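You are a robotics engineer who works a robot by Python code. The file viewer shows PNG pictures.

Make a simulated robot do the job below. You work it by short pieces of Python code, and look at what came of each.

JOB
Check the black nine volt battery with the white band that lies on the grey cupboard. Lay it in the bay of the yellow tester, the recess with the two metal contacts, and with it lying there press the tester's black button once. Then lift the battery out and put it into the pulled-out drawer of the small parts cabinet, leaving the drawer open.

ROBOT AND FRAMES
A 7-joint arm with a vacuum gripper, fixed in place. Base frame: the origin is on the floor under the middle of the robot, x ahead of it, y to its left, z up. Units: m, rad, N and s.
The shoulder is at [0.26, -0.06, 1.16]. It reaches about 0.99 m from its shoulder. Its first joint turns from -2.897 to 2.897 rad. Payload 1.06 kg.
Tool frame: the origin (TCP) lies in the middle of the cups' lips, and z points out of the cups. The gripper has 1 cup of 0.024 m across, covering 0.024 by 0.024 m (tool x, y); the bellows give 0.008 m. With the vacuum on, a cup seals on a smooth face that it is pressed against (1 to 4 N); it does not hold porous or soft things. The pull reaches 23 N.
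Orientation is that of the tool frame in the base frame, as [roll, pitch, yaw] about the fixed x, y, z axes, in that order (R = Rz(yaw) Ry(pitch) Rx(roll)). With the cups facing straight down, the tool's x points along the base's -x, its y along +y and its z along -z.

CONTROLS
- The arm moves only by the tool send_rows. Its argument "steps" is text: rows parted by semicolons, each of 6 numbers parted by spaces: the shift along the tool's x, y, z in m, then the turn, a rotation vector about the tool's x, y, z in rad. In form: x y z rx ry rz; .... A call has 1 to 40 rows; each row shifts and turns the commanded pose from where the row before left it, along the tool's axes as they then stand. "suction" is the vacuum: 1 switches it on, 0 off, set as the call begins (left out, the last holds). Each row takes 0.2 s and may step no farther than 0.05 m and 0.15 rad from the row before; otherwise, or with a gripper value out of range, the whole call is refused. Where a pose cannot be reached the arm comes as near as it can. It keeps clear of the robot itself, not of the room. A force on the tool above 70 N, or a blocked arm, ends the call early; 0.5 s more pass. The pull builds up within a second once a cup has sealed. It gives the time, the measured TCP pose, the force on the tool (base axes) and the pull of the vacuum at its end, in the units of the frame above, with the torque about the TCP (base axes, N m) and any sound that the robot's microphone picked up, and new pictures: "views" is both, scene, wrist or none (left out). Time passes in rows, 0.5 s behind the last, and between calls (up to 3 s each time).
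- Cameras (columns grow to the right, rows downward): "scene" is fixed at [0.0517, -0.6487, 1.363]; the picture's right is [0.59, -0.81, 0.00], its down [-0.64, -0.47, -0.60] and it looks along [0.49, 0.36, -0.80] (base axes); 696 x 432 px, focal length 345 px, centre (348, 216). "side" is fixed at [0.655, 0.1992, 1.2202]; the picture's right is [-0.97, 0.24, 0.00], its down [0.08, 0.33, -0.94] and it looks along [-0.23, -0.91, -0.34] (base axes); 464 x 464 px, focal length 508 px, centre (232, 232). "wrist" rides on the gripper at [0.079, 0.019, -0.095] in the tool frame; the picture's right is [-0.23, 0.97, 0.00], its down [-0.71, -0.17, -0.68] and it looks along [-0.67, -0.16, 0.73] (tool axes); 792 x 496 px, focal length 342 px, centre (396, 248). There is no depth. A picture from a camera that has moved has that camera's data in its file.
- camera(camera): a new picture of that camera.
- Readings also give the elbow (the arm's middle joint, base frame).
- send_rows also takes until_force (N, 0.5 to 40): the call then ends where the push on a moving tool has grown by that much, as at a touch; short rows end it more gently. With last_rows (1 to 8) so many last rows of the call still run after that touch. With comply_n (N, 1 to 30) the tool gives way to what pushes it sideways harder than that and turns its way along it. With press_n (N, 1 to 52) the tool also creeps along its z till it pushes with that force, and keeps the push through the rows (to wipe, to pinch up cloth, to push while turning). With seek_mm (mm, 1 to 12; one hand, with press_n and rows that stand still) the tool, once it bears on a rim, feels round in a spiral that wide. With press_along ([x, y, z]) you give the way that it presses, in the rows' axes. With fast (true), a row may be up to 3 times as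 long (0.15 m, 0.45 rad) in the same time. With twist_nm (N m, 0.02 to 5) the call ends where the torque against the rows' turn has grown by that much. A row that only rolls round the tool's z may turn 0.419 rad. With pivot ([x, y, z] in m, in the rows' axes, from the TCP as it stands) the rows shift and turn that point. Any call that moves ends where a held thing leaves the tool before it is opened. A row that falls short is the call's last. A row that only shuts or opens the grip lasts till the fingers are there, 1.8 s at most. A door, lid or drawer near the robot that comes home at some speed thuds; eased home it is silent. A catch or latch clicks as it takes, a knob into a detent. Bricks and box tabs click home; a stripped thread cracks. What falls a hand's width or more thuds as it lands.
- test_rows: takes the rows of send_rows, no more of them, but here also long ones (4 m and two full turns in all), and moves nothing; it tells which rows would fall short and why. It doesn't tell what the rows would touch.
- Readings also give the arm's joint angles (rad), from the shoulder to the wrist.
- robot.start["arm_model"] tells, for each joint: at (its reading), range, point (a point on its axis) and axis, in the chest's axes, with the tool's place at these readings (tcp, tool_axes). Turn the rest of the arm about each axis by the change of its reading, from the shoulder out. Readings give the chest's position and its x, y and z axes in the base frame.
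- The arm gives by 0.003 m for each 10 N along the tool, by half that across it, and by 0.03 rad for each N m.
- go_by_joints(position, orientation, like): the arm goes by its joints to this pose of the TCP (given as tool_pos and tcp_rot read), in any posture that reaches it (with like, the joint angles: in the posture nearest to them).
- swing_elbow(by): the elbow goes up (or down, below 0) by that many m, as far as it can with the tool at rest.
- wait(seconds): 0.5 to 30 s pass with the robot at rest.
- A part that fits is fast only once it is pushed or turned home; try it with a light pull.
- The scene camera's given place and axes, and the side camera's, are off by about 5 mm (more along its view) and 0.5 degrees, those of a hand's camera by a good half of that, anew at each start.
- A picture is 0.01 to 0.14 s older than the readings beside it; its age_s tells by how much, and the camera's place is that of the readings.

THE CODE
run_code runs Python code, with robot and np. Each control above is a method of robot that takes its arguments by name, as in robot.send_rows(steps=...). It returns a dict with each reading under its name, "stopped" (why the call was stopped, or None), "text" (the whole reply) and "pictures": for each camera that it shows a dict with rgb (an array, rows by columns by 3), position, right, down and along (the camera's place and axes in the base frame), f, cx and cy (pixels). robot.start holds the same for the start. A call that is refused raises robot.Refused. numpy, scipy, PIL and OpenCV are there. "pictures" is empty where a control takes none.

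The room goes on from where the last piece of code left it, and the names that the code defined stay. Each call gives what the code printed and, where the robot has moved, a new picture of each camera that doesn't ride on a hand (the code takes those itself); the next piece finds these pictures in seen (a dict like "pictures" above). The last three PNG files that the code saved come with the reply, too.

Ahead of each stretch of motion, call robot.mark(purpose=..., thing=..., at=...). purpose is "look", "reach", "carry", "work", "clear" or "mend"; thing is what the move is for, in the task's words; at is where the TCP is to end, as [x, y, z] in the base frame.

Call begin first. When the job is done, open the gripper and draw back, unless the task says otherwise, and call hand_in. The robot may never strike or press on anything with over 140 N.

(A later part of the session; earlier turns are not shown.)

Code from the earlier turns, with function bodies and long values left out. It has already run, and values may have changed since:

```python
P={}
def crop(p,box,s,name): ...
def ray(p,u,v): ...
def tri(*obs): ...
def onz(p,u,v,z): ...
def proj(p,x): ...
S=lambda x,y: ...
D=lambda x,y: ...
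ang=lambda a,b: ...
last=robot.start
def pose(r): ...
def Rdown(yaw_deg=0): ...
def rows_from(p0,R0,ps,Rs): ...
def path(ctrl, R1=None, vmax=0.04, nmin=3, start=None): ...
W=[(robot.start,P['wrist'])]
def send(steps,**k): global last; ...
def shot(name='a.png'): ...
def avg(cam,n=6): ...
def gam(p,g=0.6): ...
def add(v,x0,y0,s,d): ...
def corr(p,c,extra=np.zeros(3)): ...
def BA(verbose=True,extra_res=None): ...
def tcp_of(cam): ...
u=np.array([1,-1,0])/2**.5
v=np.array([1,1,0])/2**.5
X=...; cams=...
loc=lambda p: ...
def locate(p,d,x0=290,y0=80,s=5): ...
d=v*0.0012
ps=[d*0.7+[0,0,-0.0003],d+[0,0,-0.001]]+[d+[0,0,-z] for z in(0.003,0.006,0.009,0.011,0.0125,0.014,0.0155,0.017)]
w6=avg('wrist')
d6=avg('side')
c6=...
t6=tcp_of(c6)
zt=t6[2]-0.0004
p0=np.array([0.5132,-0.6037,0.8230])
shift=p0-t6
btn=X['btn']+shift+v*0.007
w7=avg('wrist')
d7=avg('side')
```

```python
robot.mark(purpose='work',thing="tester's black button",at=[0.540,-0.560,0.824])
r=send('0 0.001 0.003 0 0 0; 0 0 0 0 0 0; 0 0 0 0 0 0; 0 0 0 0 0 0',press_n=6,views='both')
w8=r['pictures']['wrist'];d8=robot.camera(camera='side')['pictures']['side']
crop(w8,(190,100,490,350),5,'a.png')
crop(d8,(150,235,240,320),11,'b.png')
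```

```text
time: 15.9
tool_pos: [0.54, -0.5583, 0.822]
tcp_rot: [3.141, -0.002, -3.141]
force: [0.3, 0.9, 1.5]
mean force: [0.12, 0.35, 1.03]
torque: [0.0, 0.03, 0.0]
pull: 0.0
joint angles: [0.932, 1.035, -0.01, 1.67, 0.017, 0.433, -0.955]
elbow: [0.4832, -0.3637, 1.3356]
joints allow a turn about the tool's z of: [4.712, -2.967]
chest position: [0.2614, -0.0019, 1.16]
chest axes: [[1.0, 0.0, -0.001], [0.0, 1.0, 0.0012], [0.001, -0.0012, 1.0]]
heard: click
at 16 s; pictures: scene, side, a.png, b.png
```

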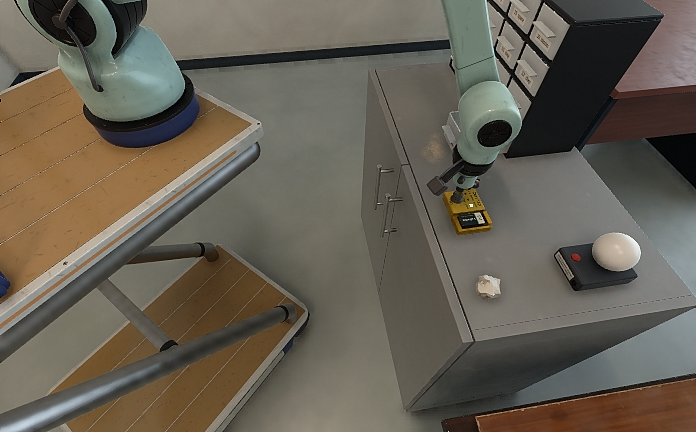

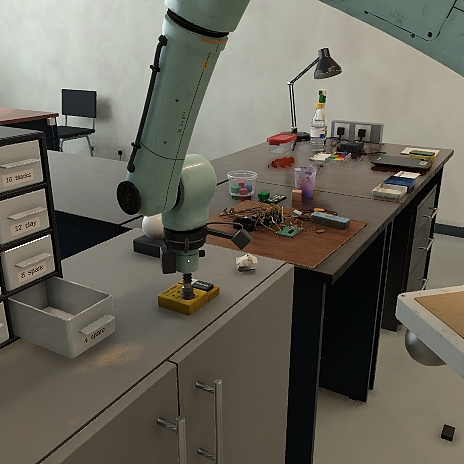

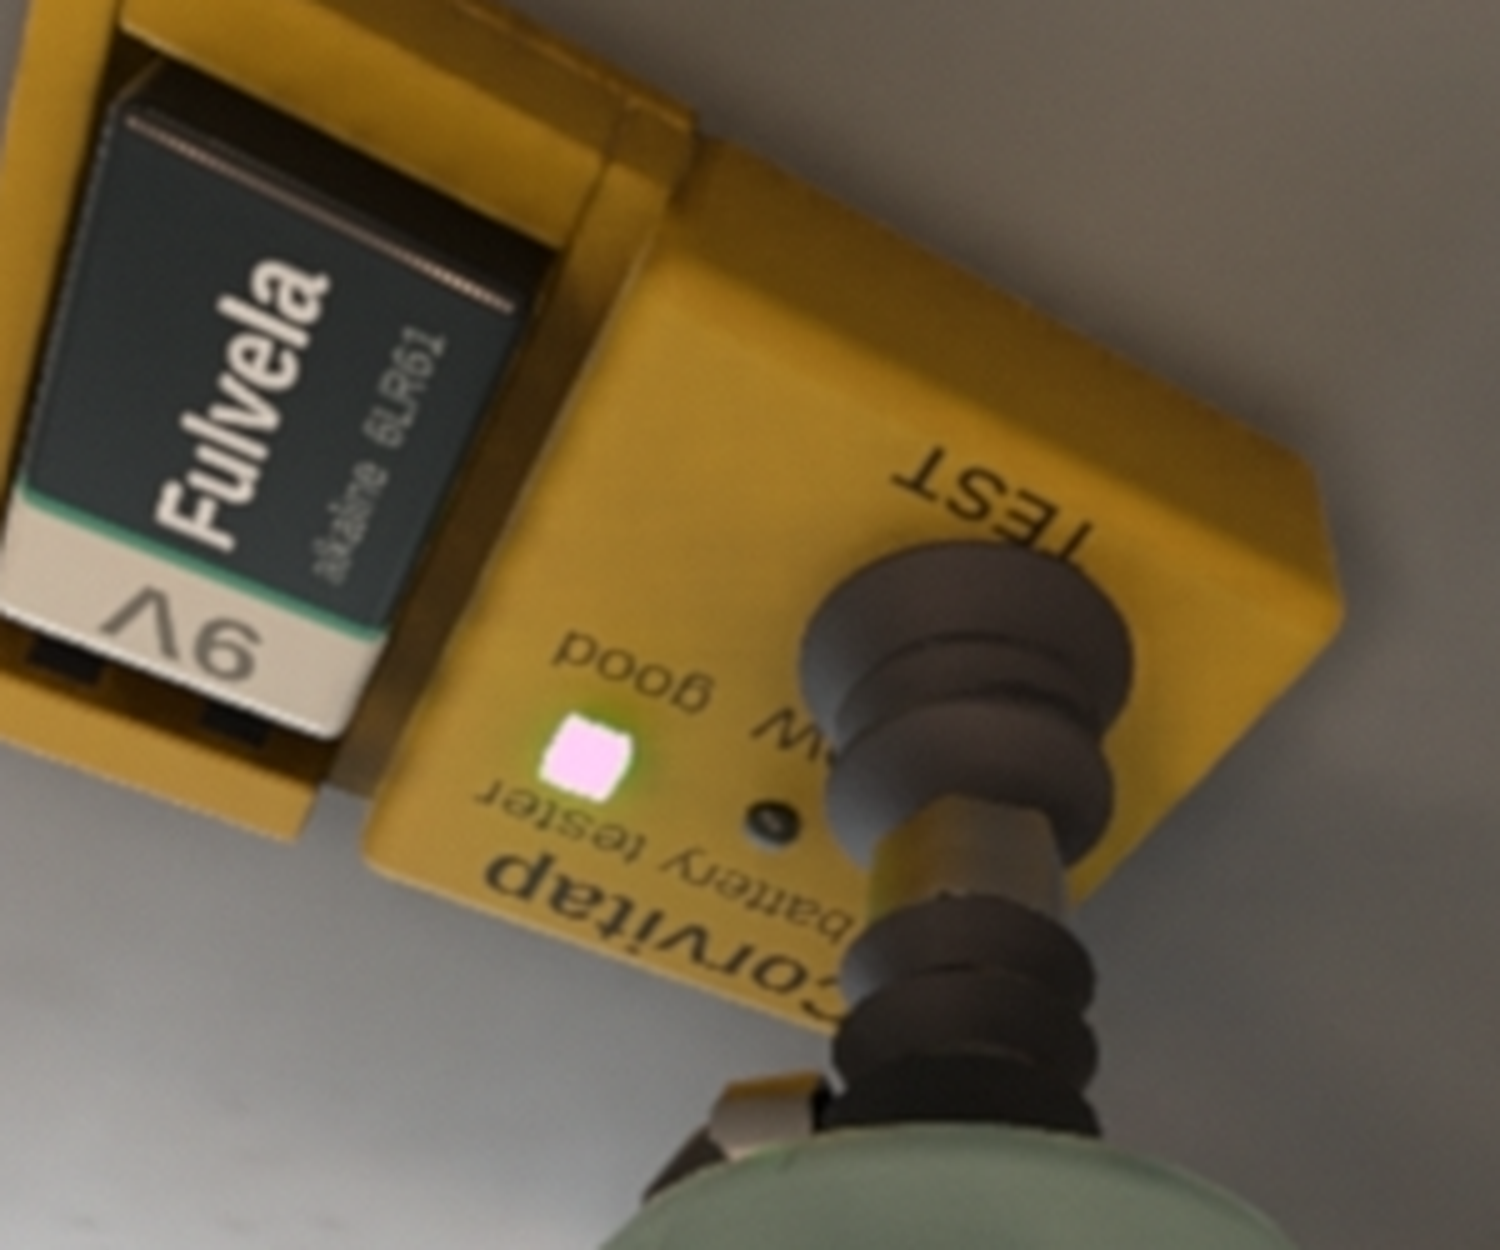

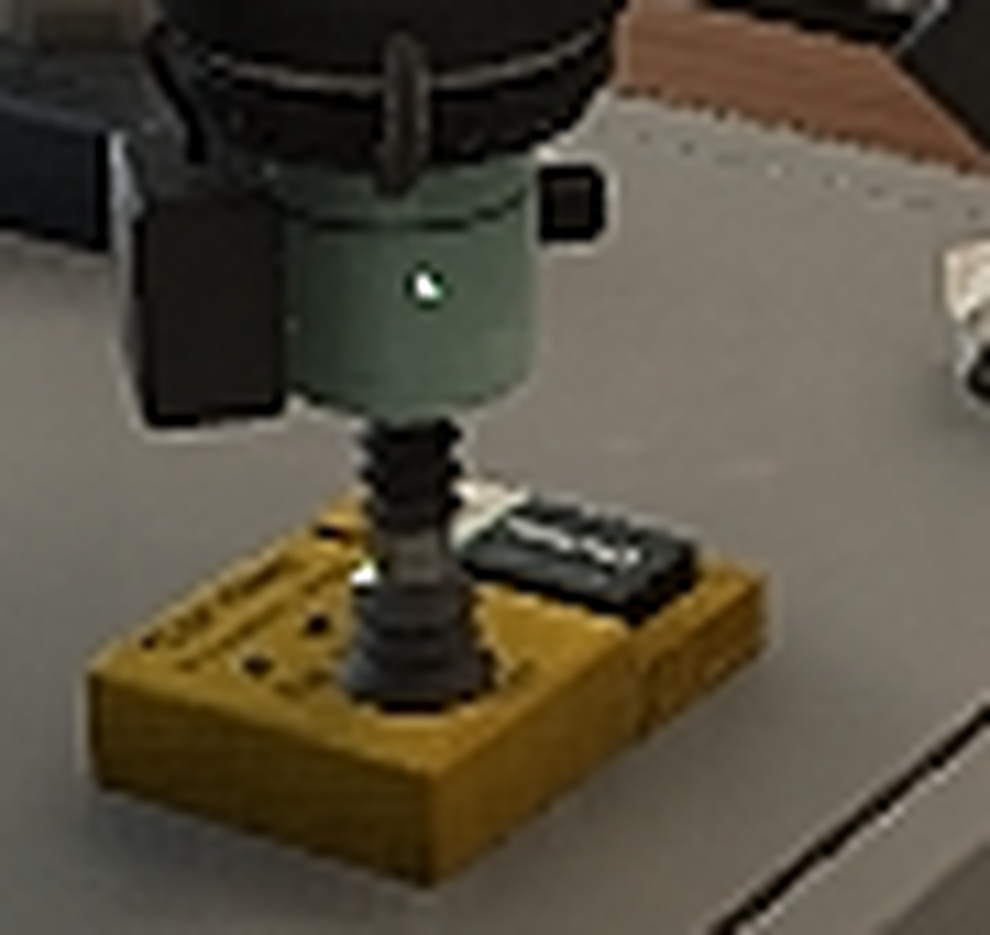

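```python
g=np.array([0.513,-0.6035,0.823])
robot.mark(purpose='reach',thing='black nine volt battery',at=[float(x) for x in g])
p0=np.array([0.540,-0.5585,0.8218])
send(path([p0+[0,0,0.04],g+[0,0,0.036],g+[0,0,0.008]],vmax=0.022,start=(p0,Rdown(0))))
w9=avg('wrist');W.append((last,w9));print(w9['position'])
crop(gam(w9),(290,80,570,330),5,'a.png')
crop(gam(P['scene']),(430,0,680,180),5,'b.png')
crop(gam(P['side']),(0,110,140,370),5,'c.png')
```

```text
time: 17.7
tool_pos: [0.5117, -0.6035, 0.8315]
tcp_rot: [3.141, 0.0, -3.141]
force: [0.5, -0.1, 0.6]
torque: [0.0, 0.0, 0.01]
pull: 0.1
joint angles: [1.028, 1.051, 0.009, 1.581, -0.016, 0.508, -1.012]
elbow: [0.4531, -0.3863, 1.3304]
joints allow a turn about the tool's z of: [4.712, -2.793]
chest position: [0.2614, -0.002, 1.16]
chest axes: [[1.0, 0.0, -0.001], [0.0, 1.0, 0.0013], [0.001, -0.0013, 1.0]]
[ 0.4332 -0.5828  0.9264]
at 18 s; pictures: scene, side, a.png, b.png, c.png
```

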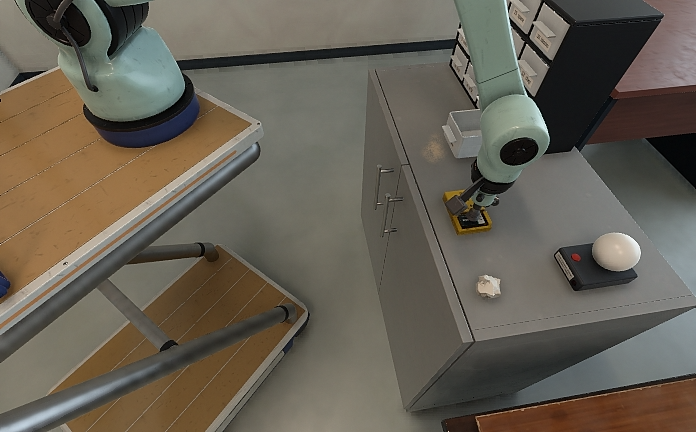

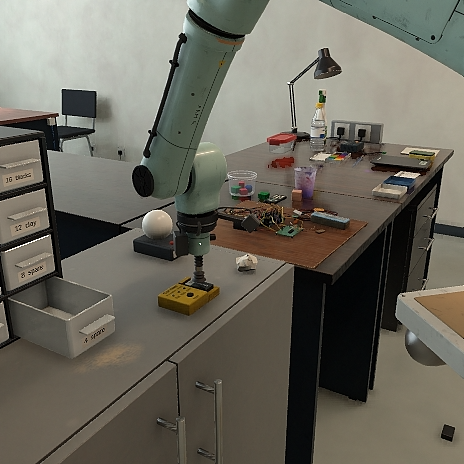

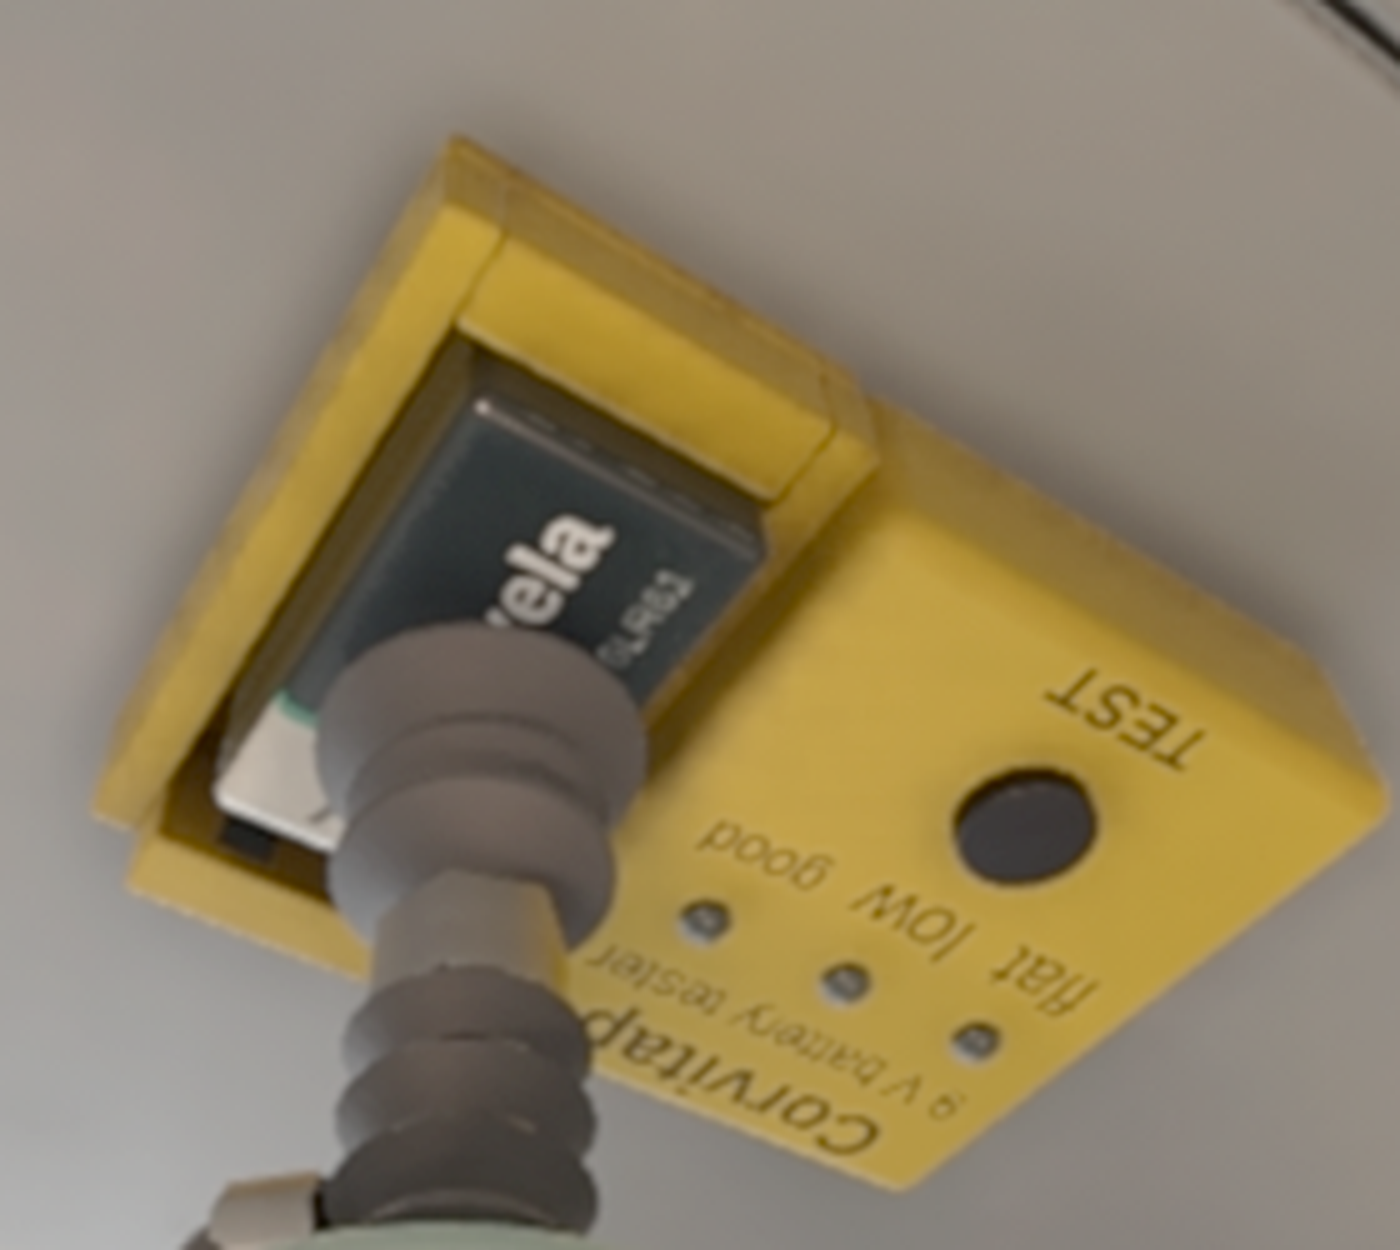

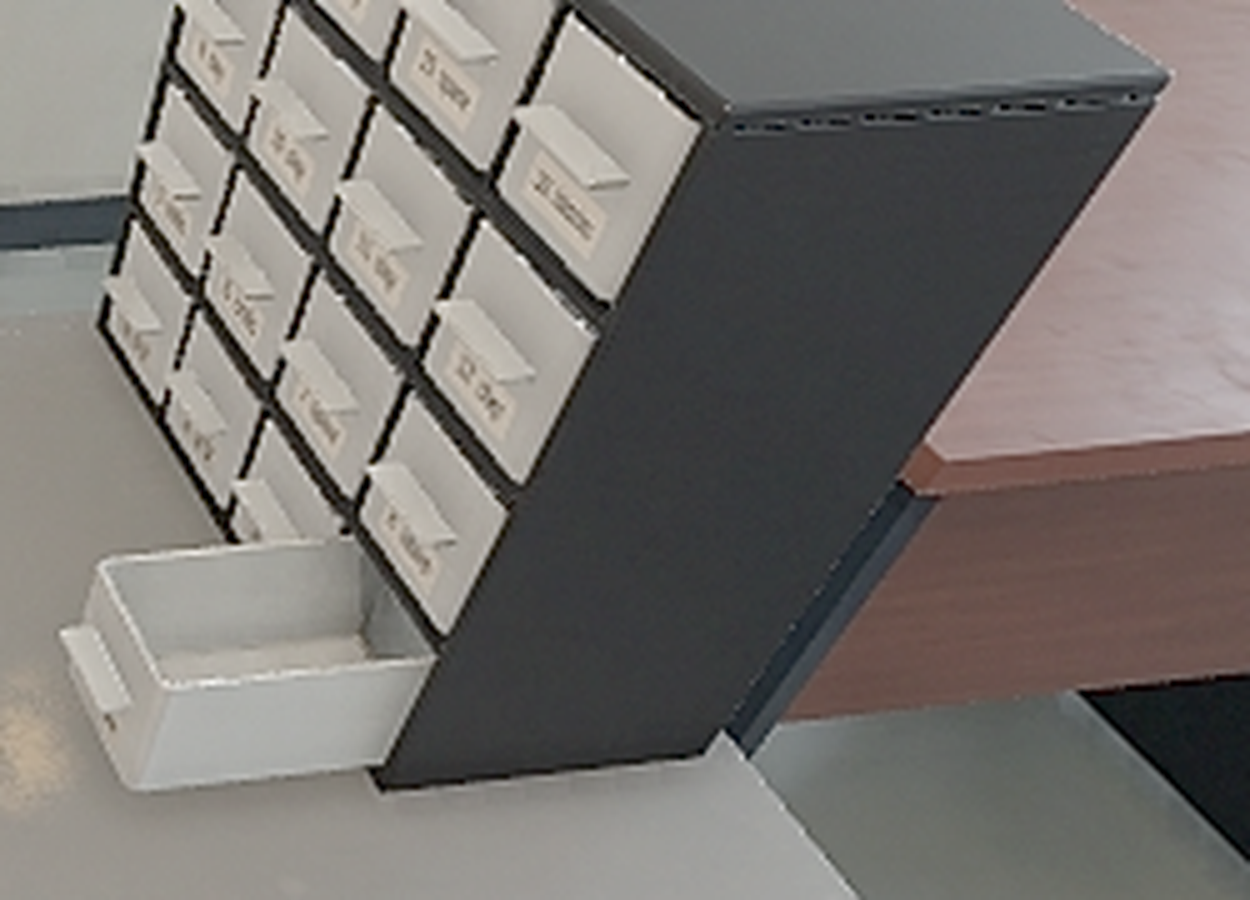

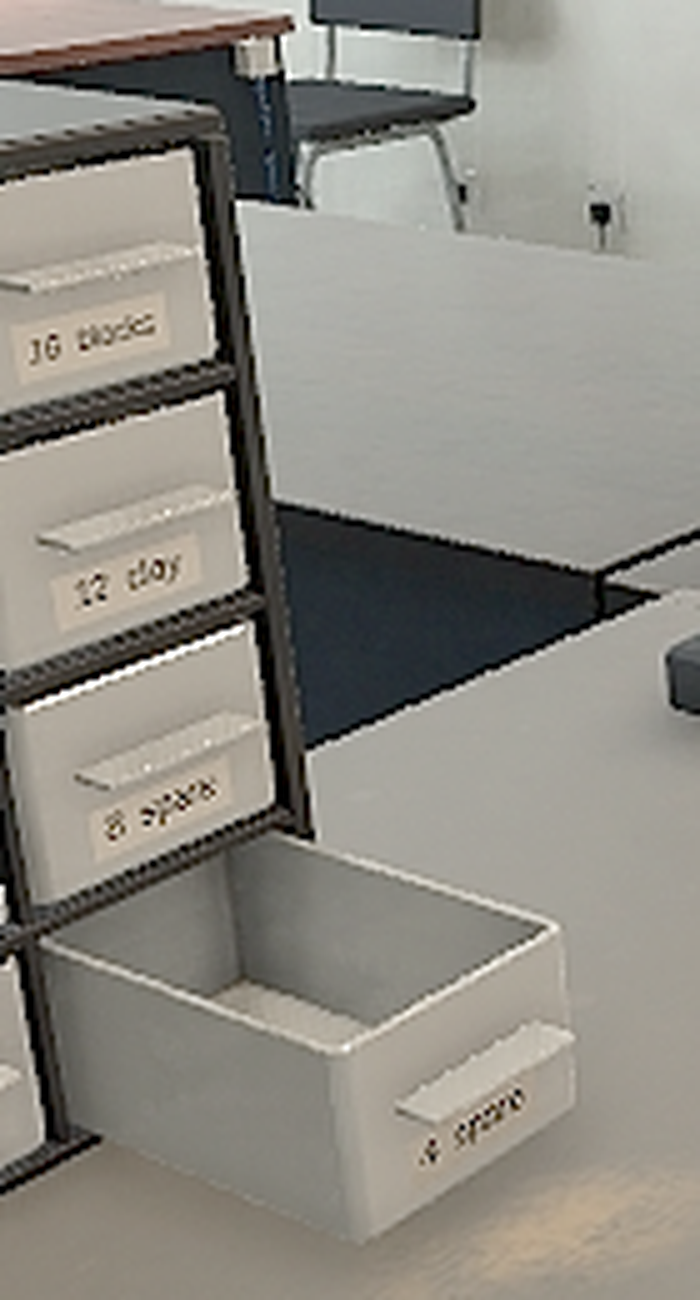

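```python
send('0 -0.0004 0.004 0 0 0;'+';'.join(['0 0 0.002 0 0 0']*6),suction=1,until_force=3)
w10=avg('wrist');crop(gam(w10),(0,0,792,496),2,'a.png')
S2=lambda x,y:(cams['S'],430+x/5,y/5)
D2=lambda x,y:(cams['D'],x/5,110+y/5)
dl=lambda p:np.array([(p-X['d1'])@u,(p-X['d1'])@v,p[2]])
print('d2',dl(X['d2']))
for n,a,b in [('back near',(434,657),(280,835)),('back far',(350,538),(42,941)),('cab top',(727,106),(222,108)),('handle16 tip',(590,187),(200,250)),('handle12 tip',(500,384),(238,497)),('handle8 tip',(425,549),(262,723)),('drawer bottom',(133,790),(578,1100))]:
    x,e=tri(S2(*a),D2(*b));print(n,x,dl(x),e)
for z in(0.805,0.81,0.815):print(z,dl(onz(*S2(362,637),z)),dl(onz(*D2(244,980),z)))
crop(gam(avg('side')),(110,110,270,320),6,'b.png')
crop(gam(avg('scene')),(430,70,580,240),6,'c.png')
```

```text
time: 19.2
tool_pos: [0.5118, -0.6042, 0.823]
tcp_rot: [-3.14, -0.002, 3.135]
force: [-0.1, -0.2, 0.0]
torque: [0.01, 0.02, -0.01]
pull: 23.1
joint angles: [1.028, 1.07, 0.007, 1.567, -0.016, 0.504, -1.004]
elbow: [0.4595, -0.3867, 1.3233]
joints allow a turn about the tool's z of: [4.712, -2.793]
chest position: [0.2606, -0.0003, 1.1604]
chest axes: [[1.0, 0.0, -0.0008], [0.0, 1.0, 0.0007], [0.0008, -0.0007, 1.0]]
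stopped in row 5: the force on the tool changed by as much as was asked; the commanded pose now lies on the row's line, as far along as the tool got
d2 [-0.0003  0.0839  0.8708]
back near [ 0.7461 -0.5884  0.8711] [ 0.1194 -0.0006  0.8711] [2.4465709675428788e-05, 2.4465709675447755e-05]
back far [ 0.8075 -0.5281  0.8711] [0.1201 0.0855 0.8711] [0.0012941965943801478, 0.0012941965943802083]
cab top [ 0.736  -0.5949  1.1006] [ 0.1168 -0.0123  1.1006] [0.0003901471525034369, 0.00039014715250339325]
handle16 tip [ 0.7436 -0.5664  1.0648] [0.1021 0.0133 1.0648] [0.00021037257453909388, 0.00021037257453891008]
handle12 tip [ 0.7426 -0.5665  0.9914] [0.1014 0.0125 0.9914] [0.0004361041356795543, 0.0004361041356795328]
handle8 tip [ 0.7441 -0.5669  0.9182] [0.1027 0.0133 0.9182] [0.0004785813766817849, 0.00047858137668175583]
drawer bottom [ 0.6611 -0.5044  0.8112] [-0.0001 -0.0013  0.8112] [0.0004135778753474639, 0.00041357787534764283]
0.805 [0.1525 0.091  0.805 ] [ 0.1568 -0.0077  0.805 ]
0.81 [0.1481 0.0854 0.81  ] [ 0.149  -0.0018  0.81  ]
0.815 [0.1437 0.0798 0.815 ] [0.1411 0.0041 0.815 ]
at 19 s; pictures: scene, side, a.png, b.png, c.png
```

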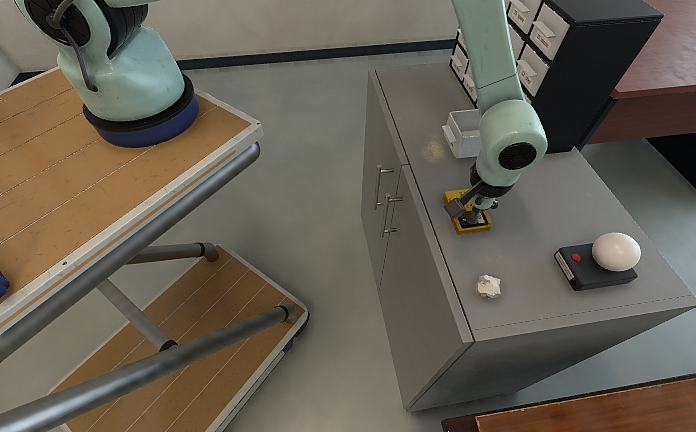

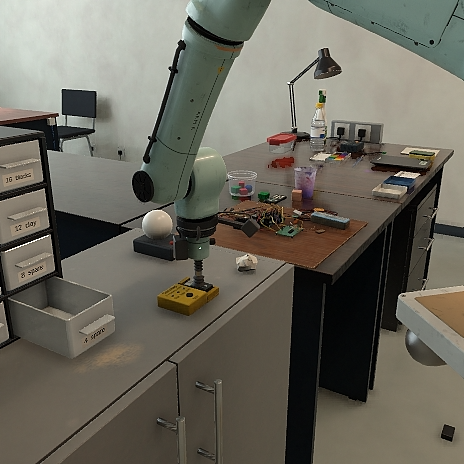

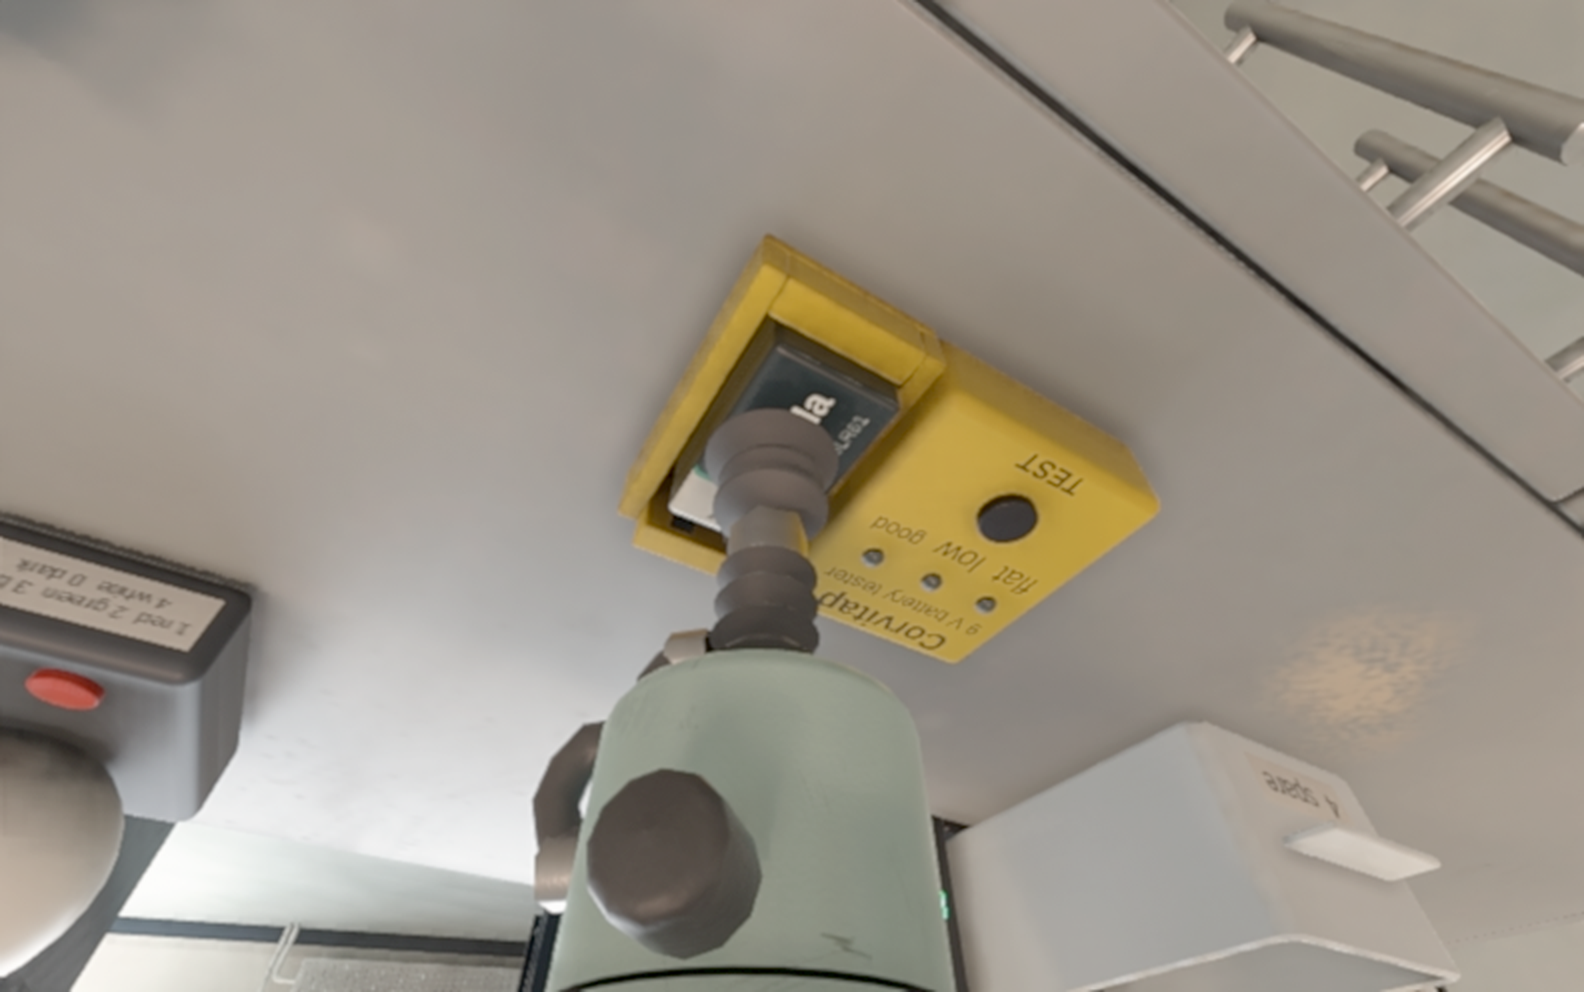

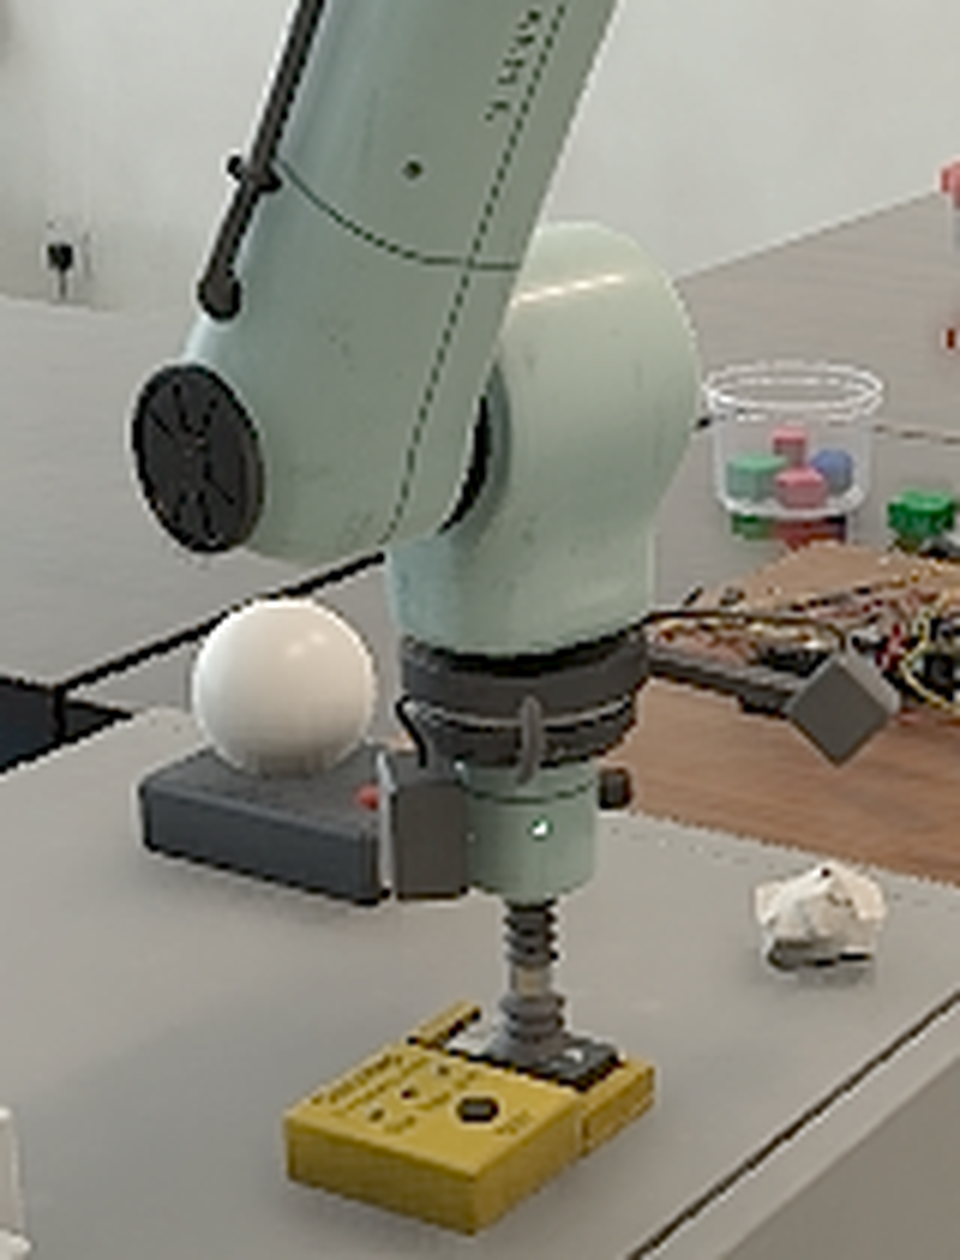

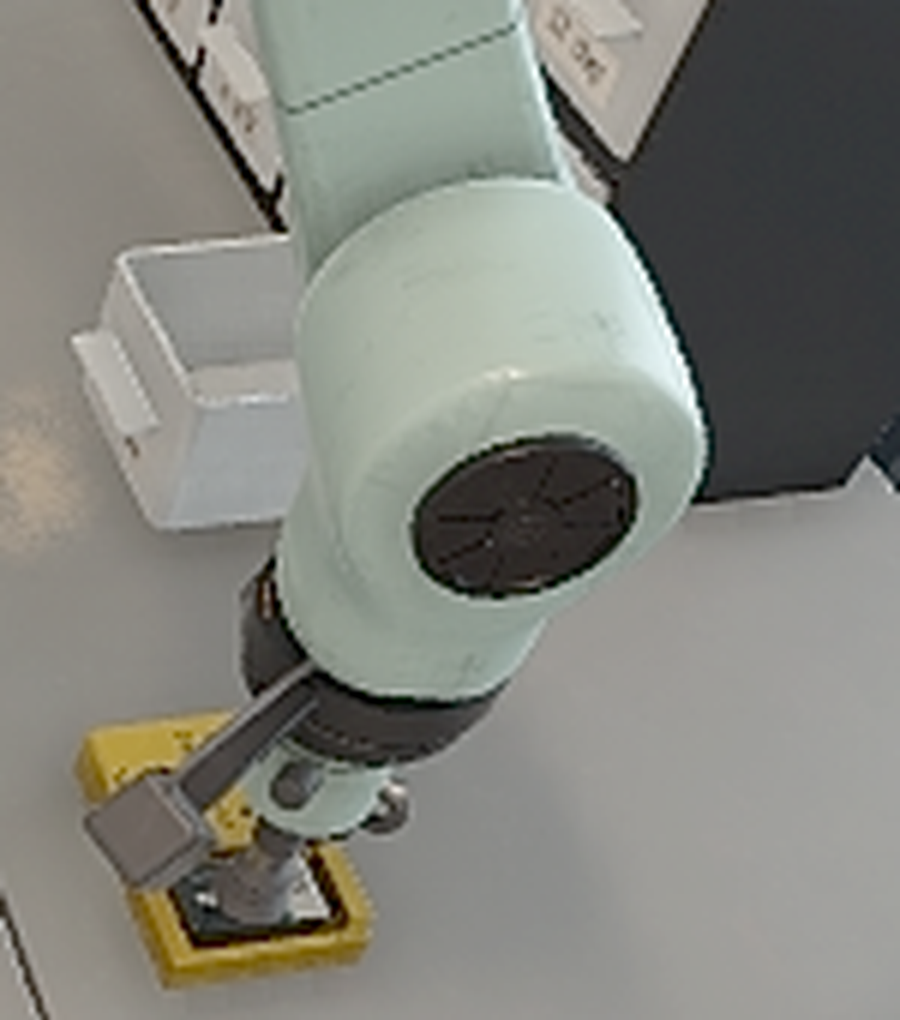

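```python
goal=X['d1']+u*0.036+v*0.040;goal[2]=0.829;print(goal)
robot.mark(purpose='carry',thing='black nine volt battery',at=[float(x) for x in goal])
send('0 0 -0.002 0 0 0; 0 0 -0.004 0 0 0; 0 0 -0.006 0 0 0; 0 0 -0.007 0 0 0')
crop(gam(avg('wrist')),(290,80,570,330),4,'a.png')
crop(gam(avg('side')),(150,235,240,320),10,'b.png')
```

```text
[ 0.7158 -0.5008  0.829 ]
time: 20.4
tool_pos: [0.5128, -0.6033, 0.8411]
tcp_rot: [-3.14, -0.002, 3.135]
force: [-0.4, 1.1, -0.9]
torque: [0.04, 0.01, 0.0]
pull: 23.0
joint angles: [1.028, 1.031, 0.007, 1.583, -0.014, 0.525, -1.004]
elbow: [0.4543, -0.3794, 1.3371]
joints allow a turn about the tool's z of: [4.712, -2.793]
chest position: [0.2606, -0.0004, 1.1604]
chest axes: [[1.0, 0.0, -0.0008], [0.0, 1.0, 0.0008], [0.0008, -0.0008, 1.0]]
at 20 s; pictures: scene, side, a.png, b.png
```

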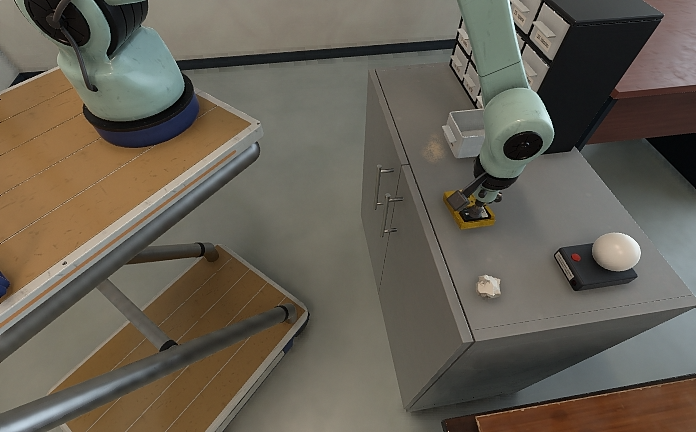

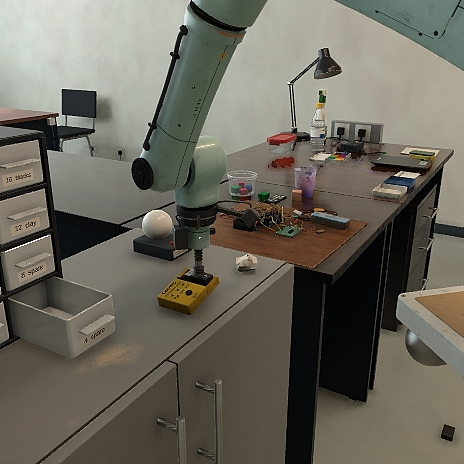

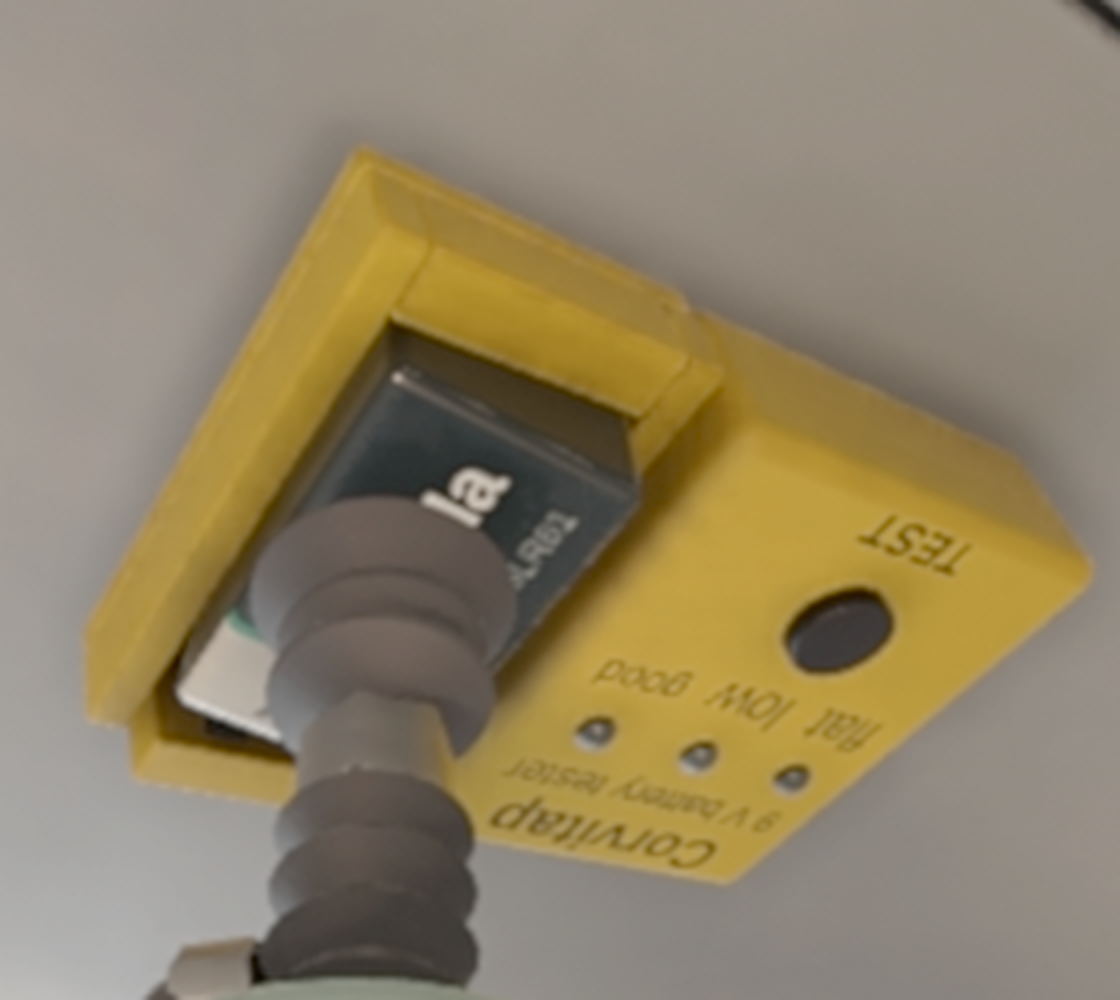

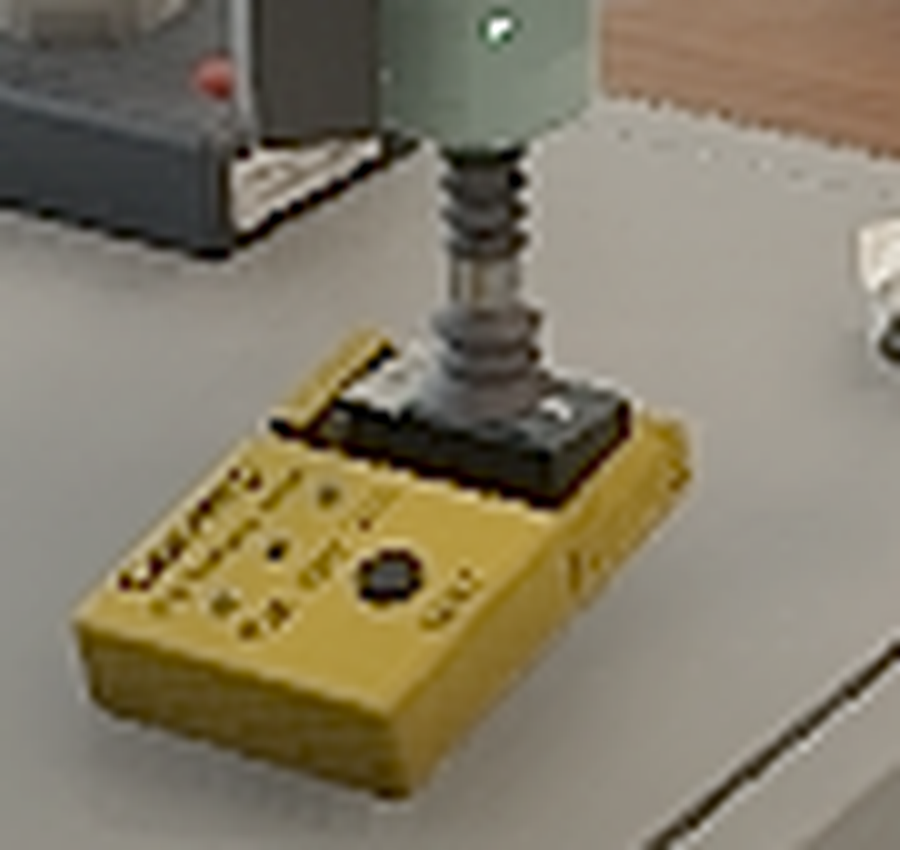

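```python
r=robot.wait(seconds=1.0);print(r['text'])
w11=avg('wrist',10);print(w11['position'])
crop(gam(w11,0.5),(300,100,490,290),7,'a.png')
crop(gam(w10,0.5),(300,100,490,290),7,'b.png')
crop(gam(w7,0.5),(170,70,350,260),7,'c.png')
```

```text
time: 21.4
tool_pos: [0.5128, -0.6034, 0.8414]
tcp_rot: [-3.14, -0.002, 3.135]
force: [-0.7, 0.8, -0.7]
mean force: [0.27, 0.26, -0.68]
torque: [0.02, -0.01, 0.0]
pull: 22.6
joint angles: [1.03, 1.031, 0.009, 1.583, -0.014, 0.527, -1.005]
elbow: [0.4543, -0.3794, 1.3371]
chest position: [0.2606, -0.0004, 1.1604]
chest axes: [[1.0, 0.0, -0.0008], [0.0, 1.0, 0.0007], [0.0008, -0.0007, 1.0]]
[ 0.4331 -0.583   0.9371]
at 21 s; pictures: scene, side, a.png, b.png, c.png
```

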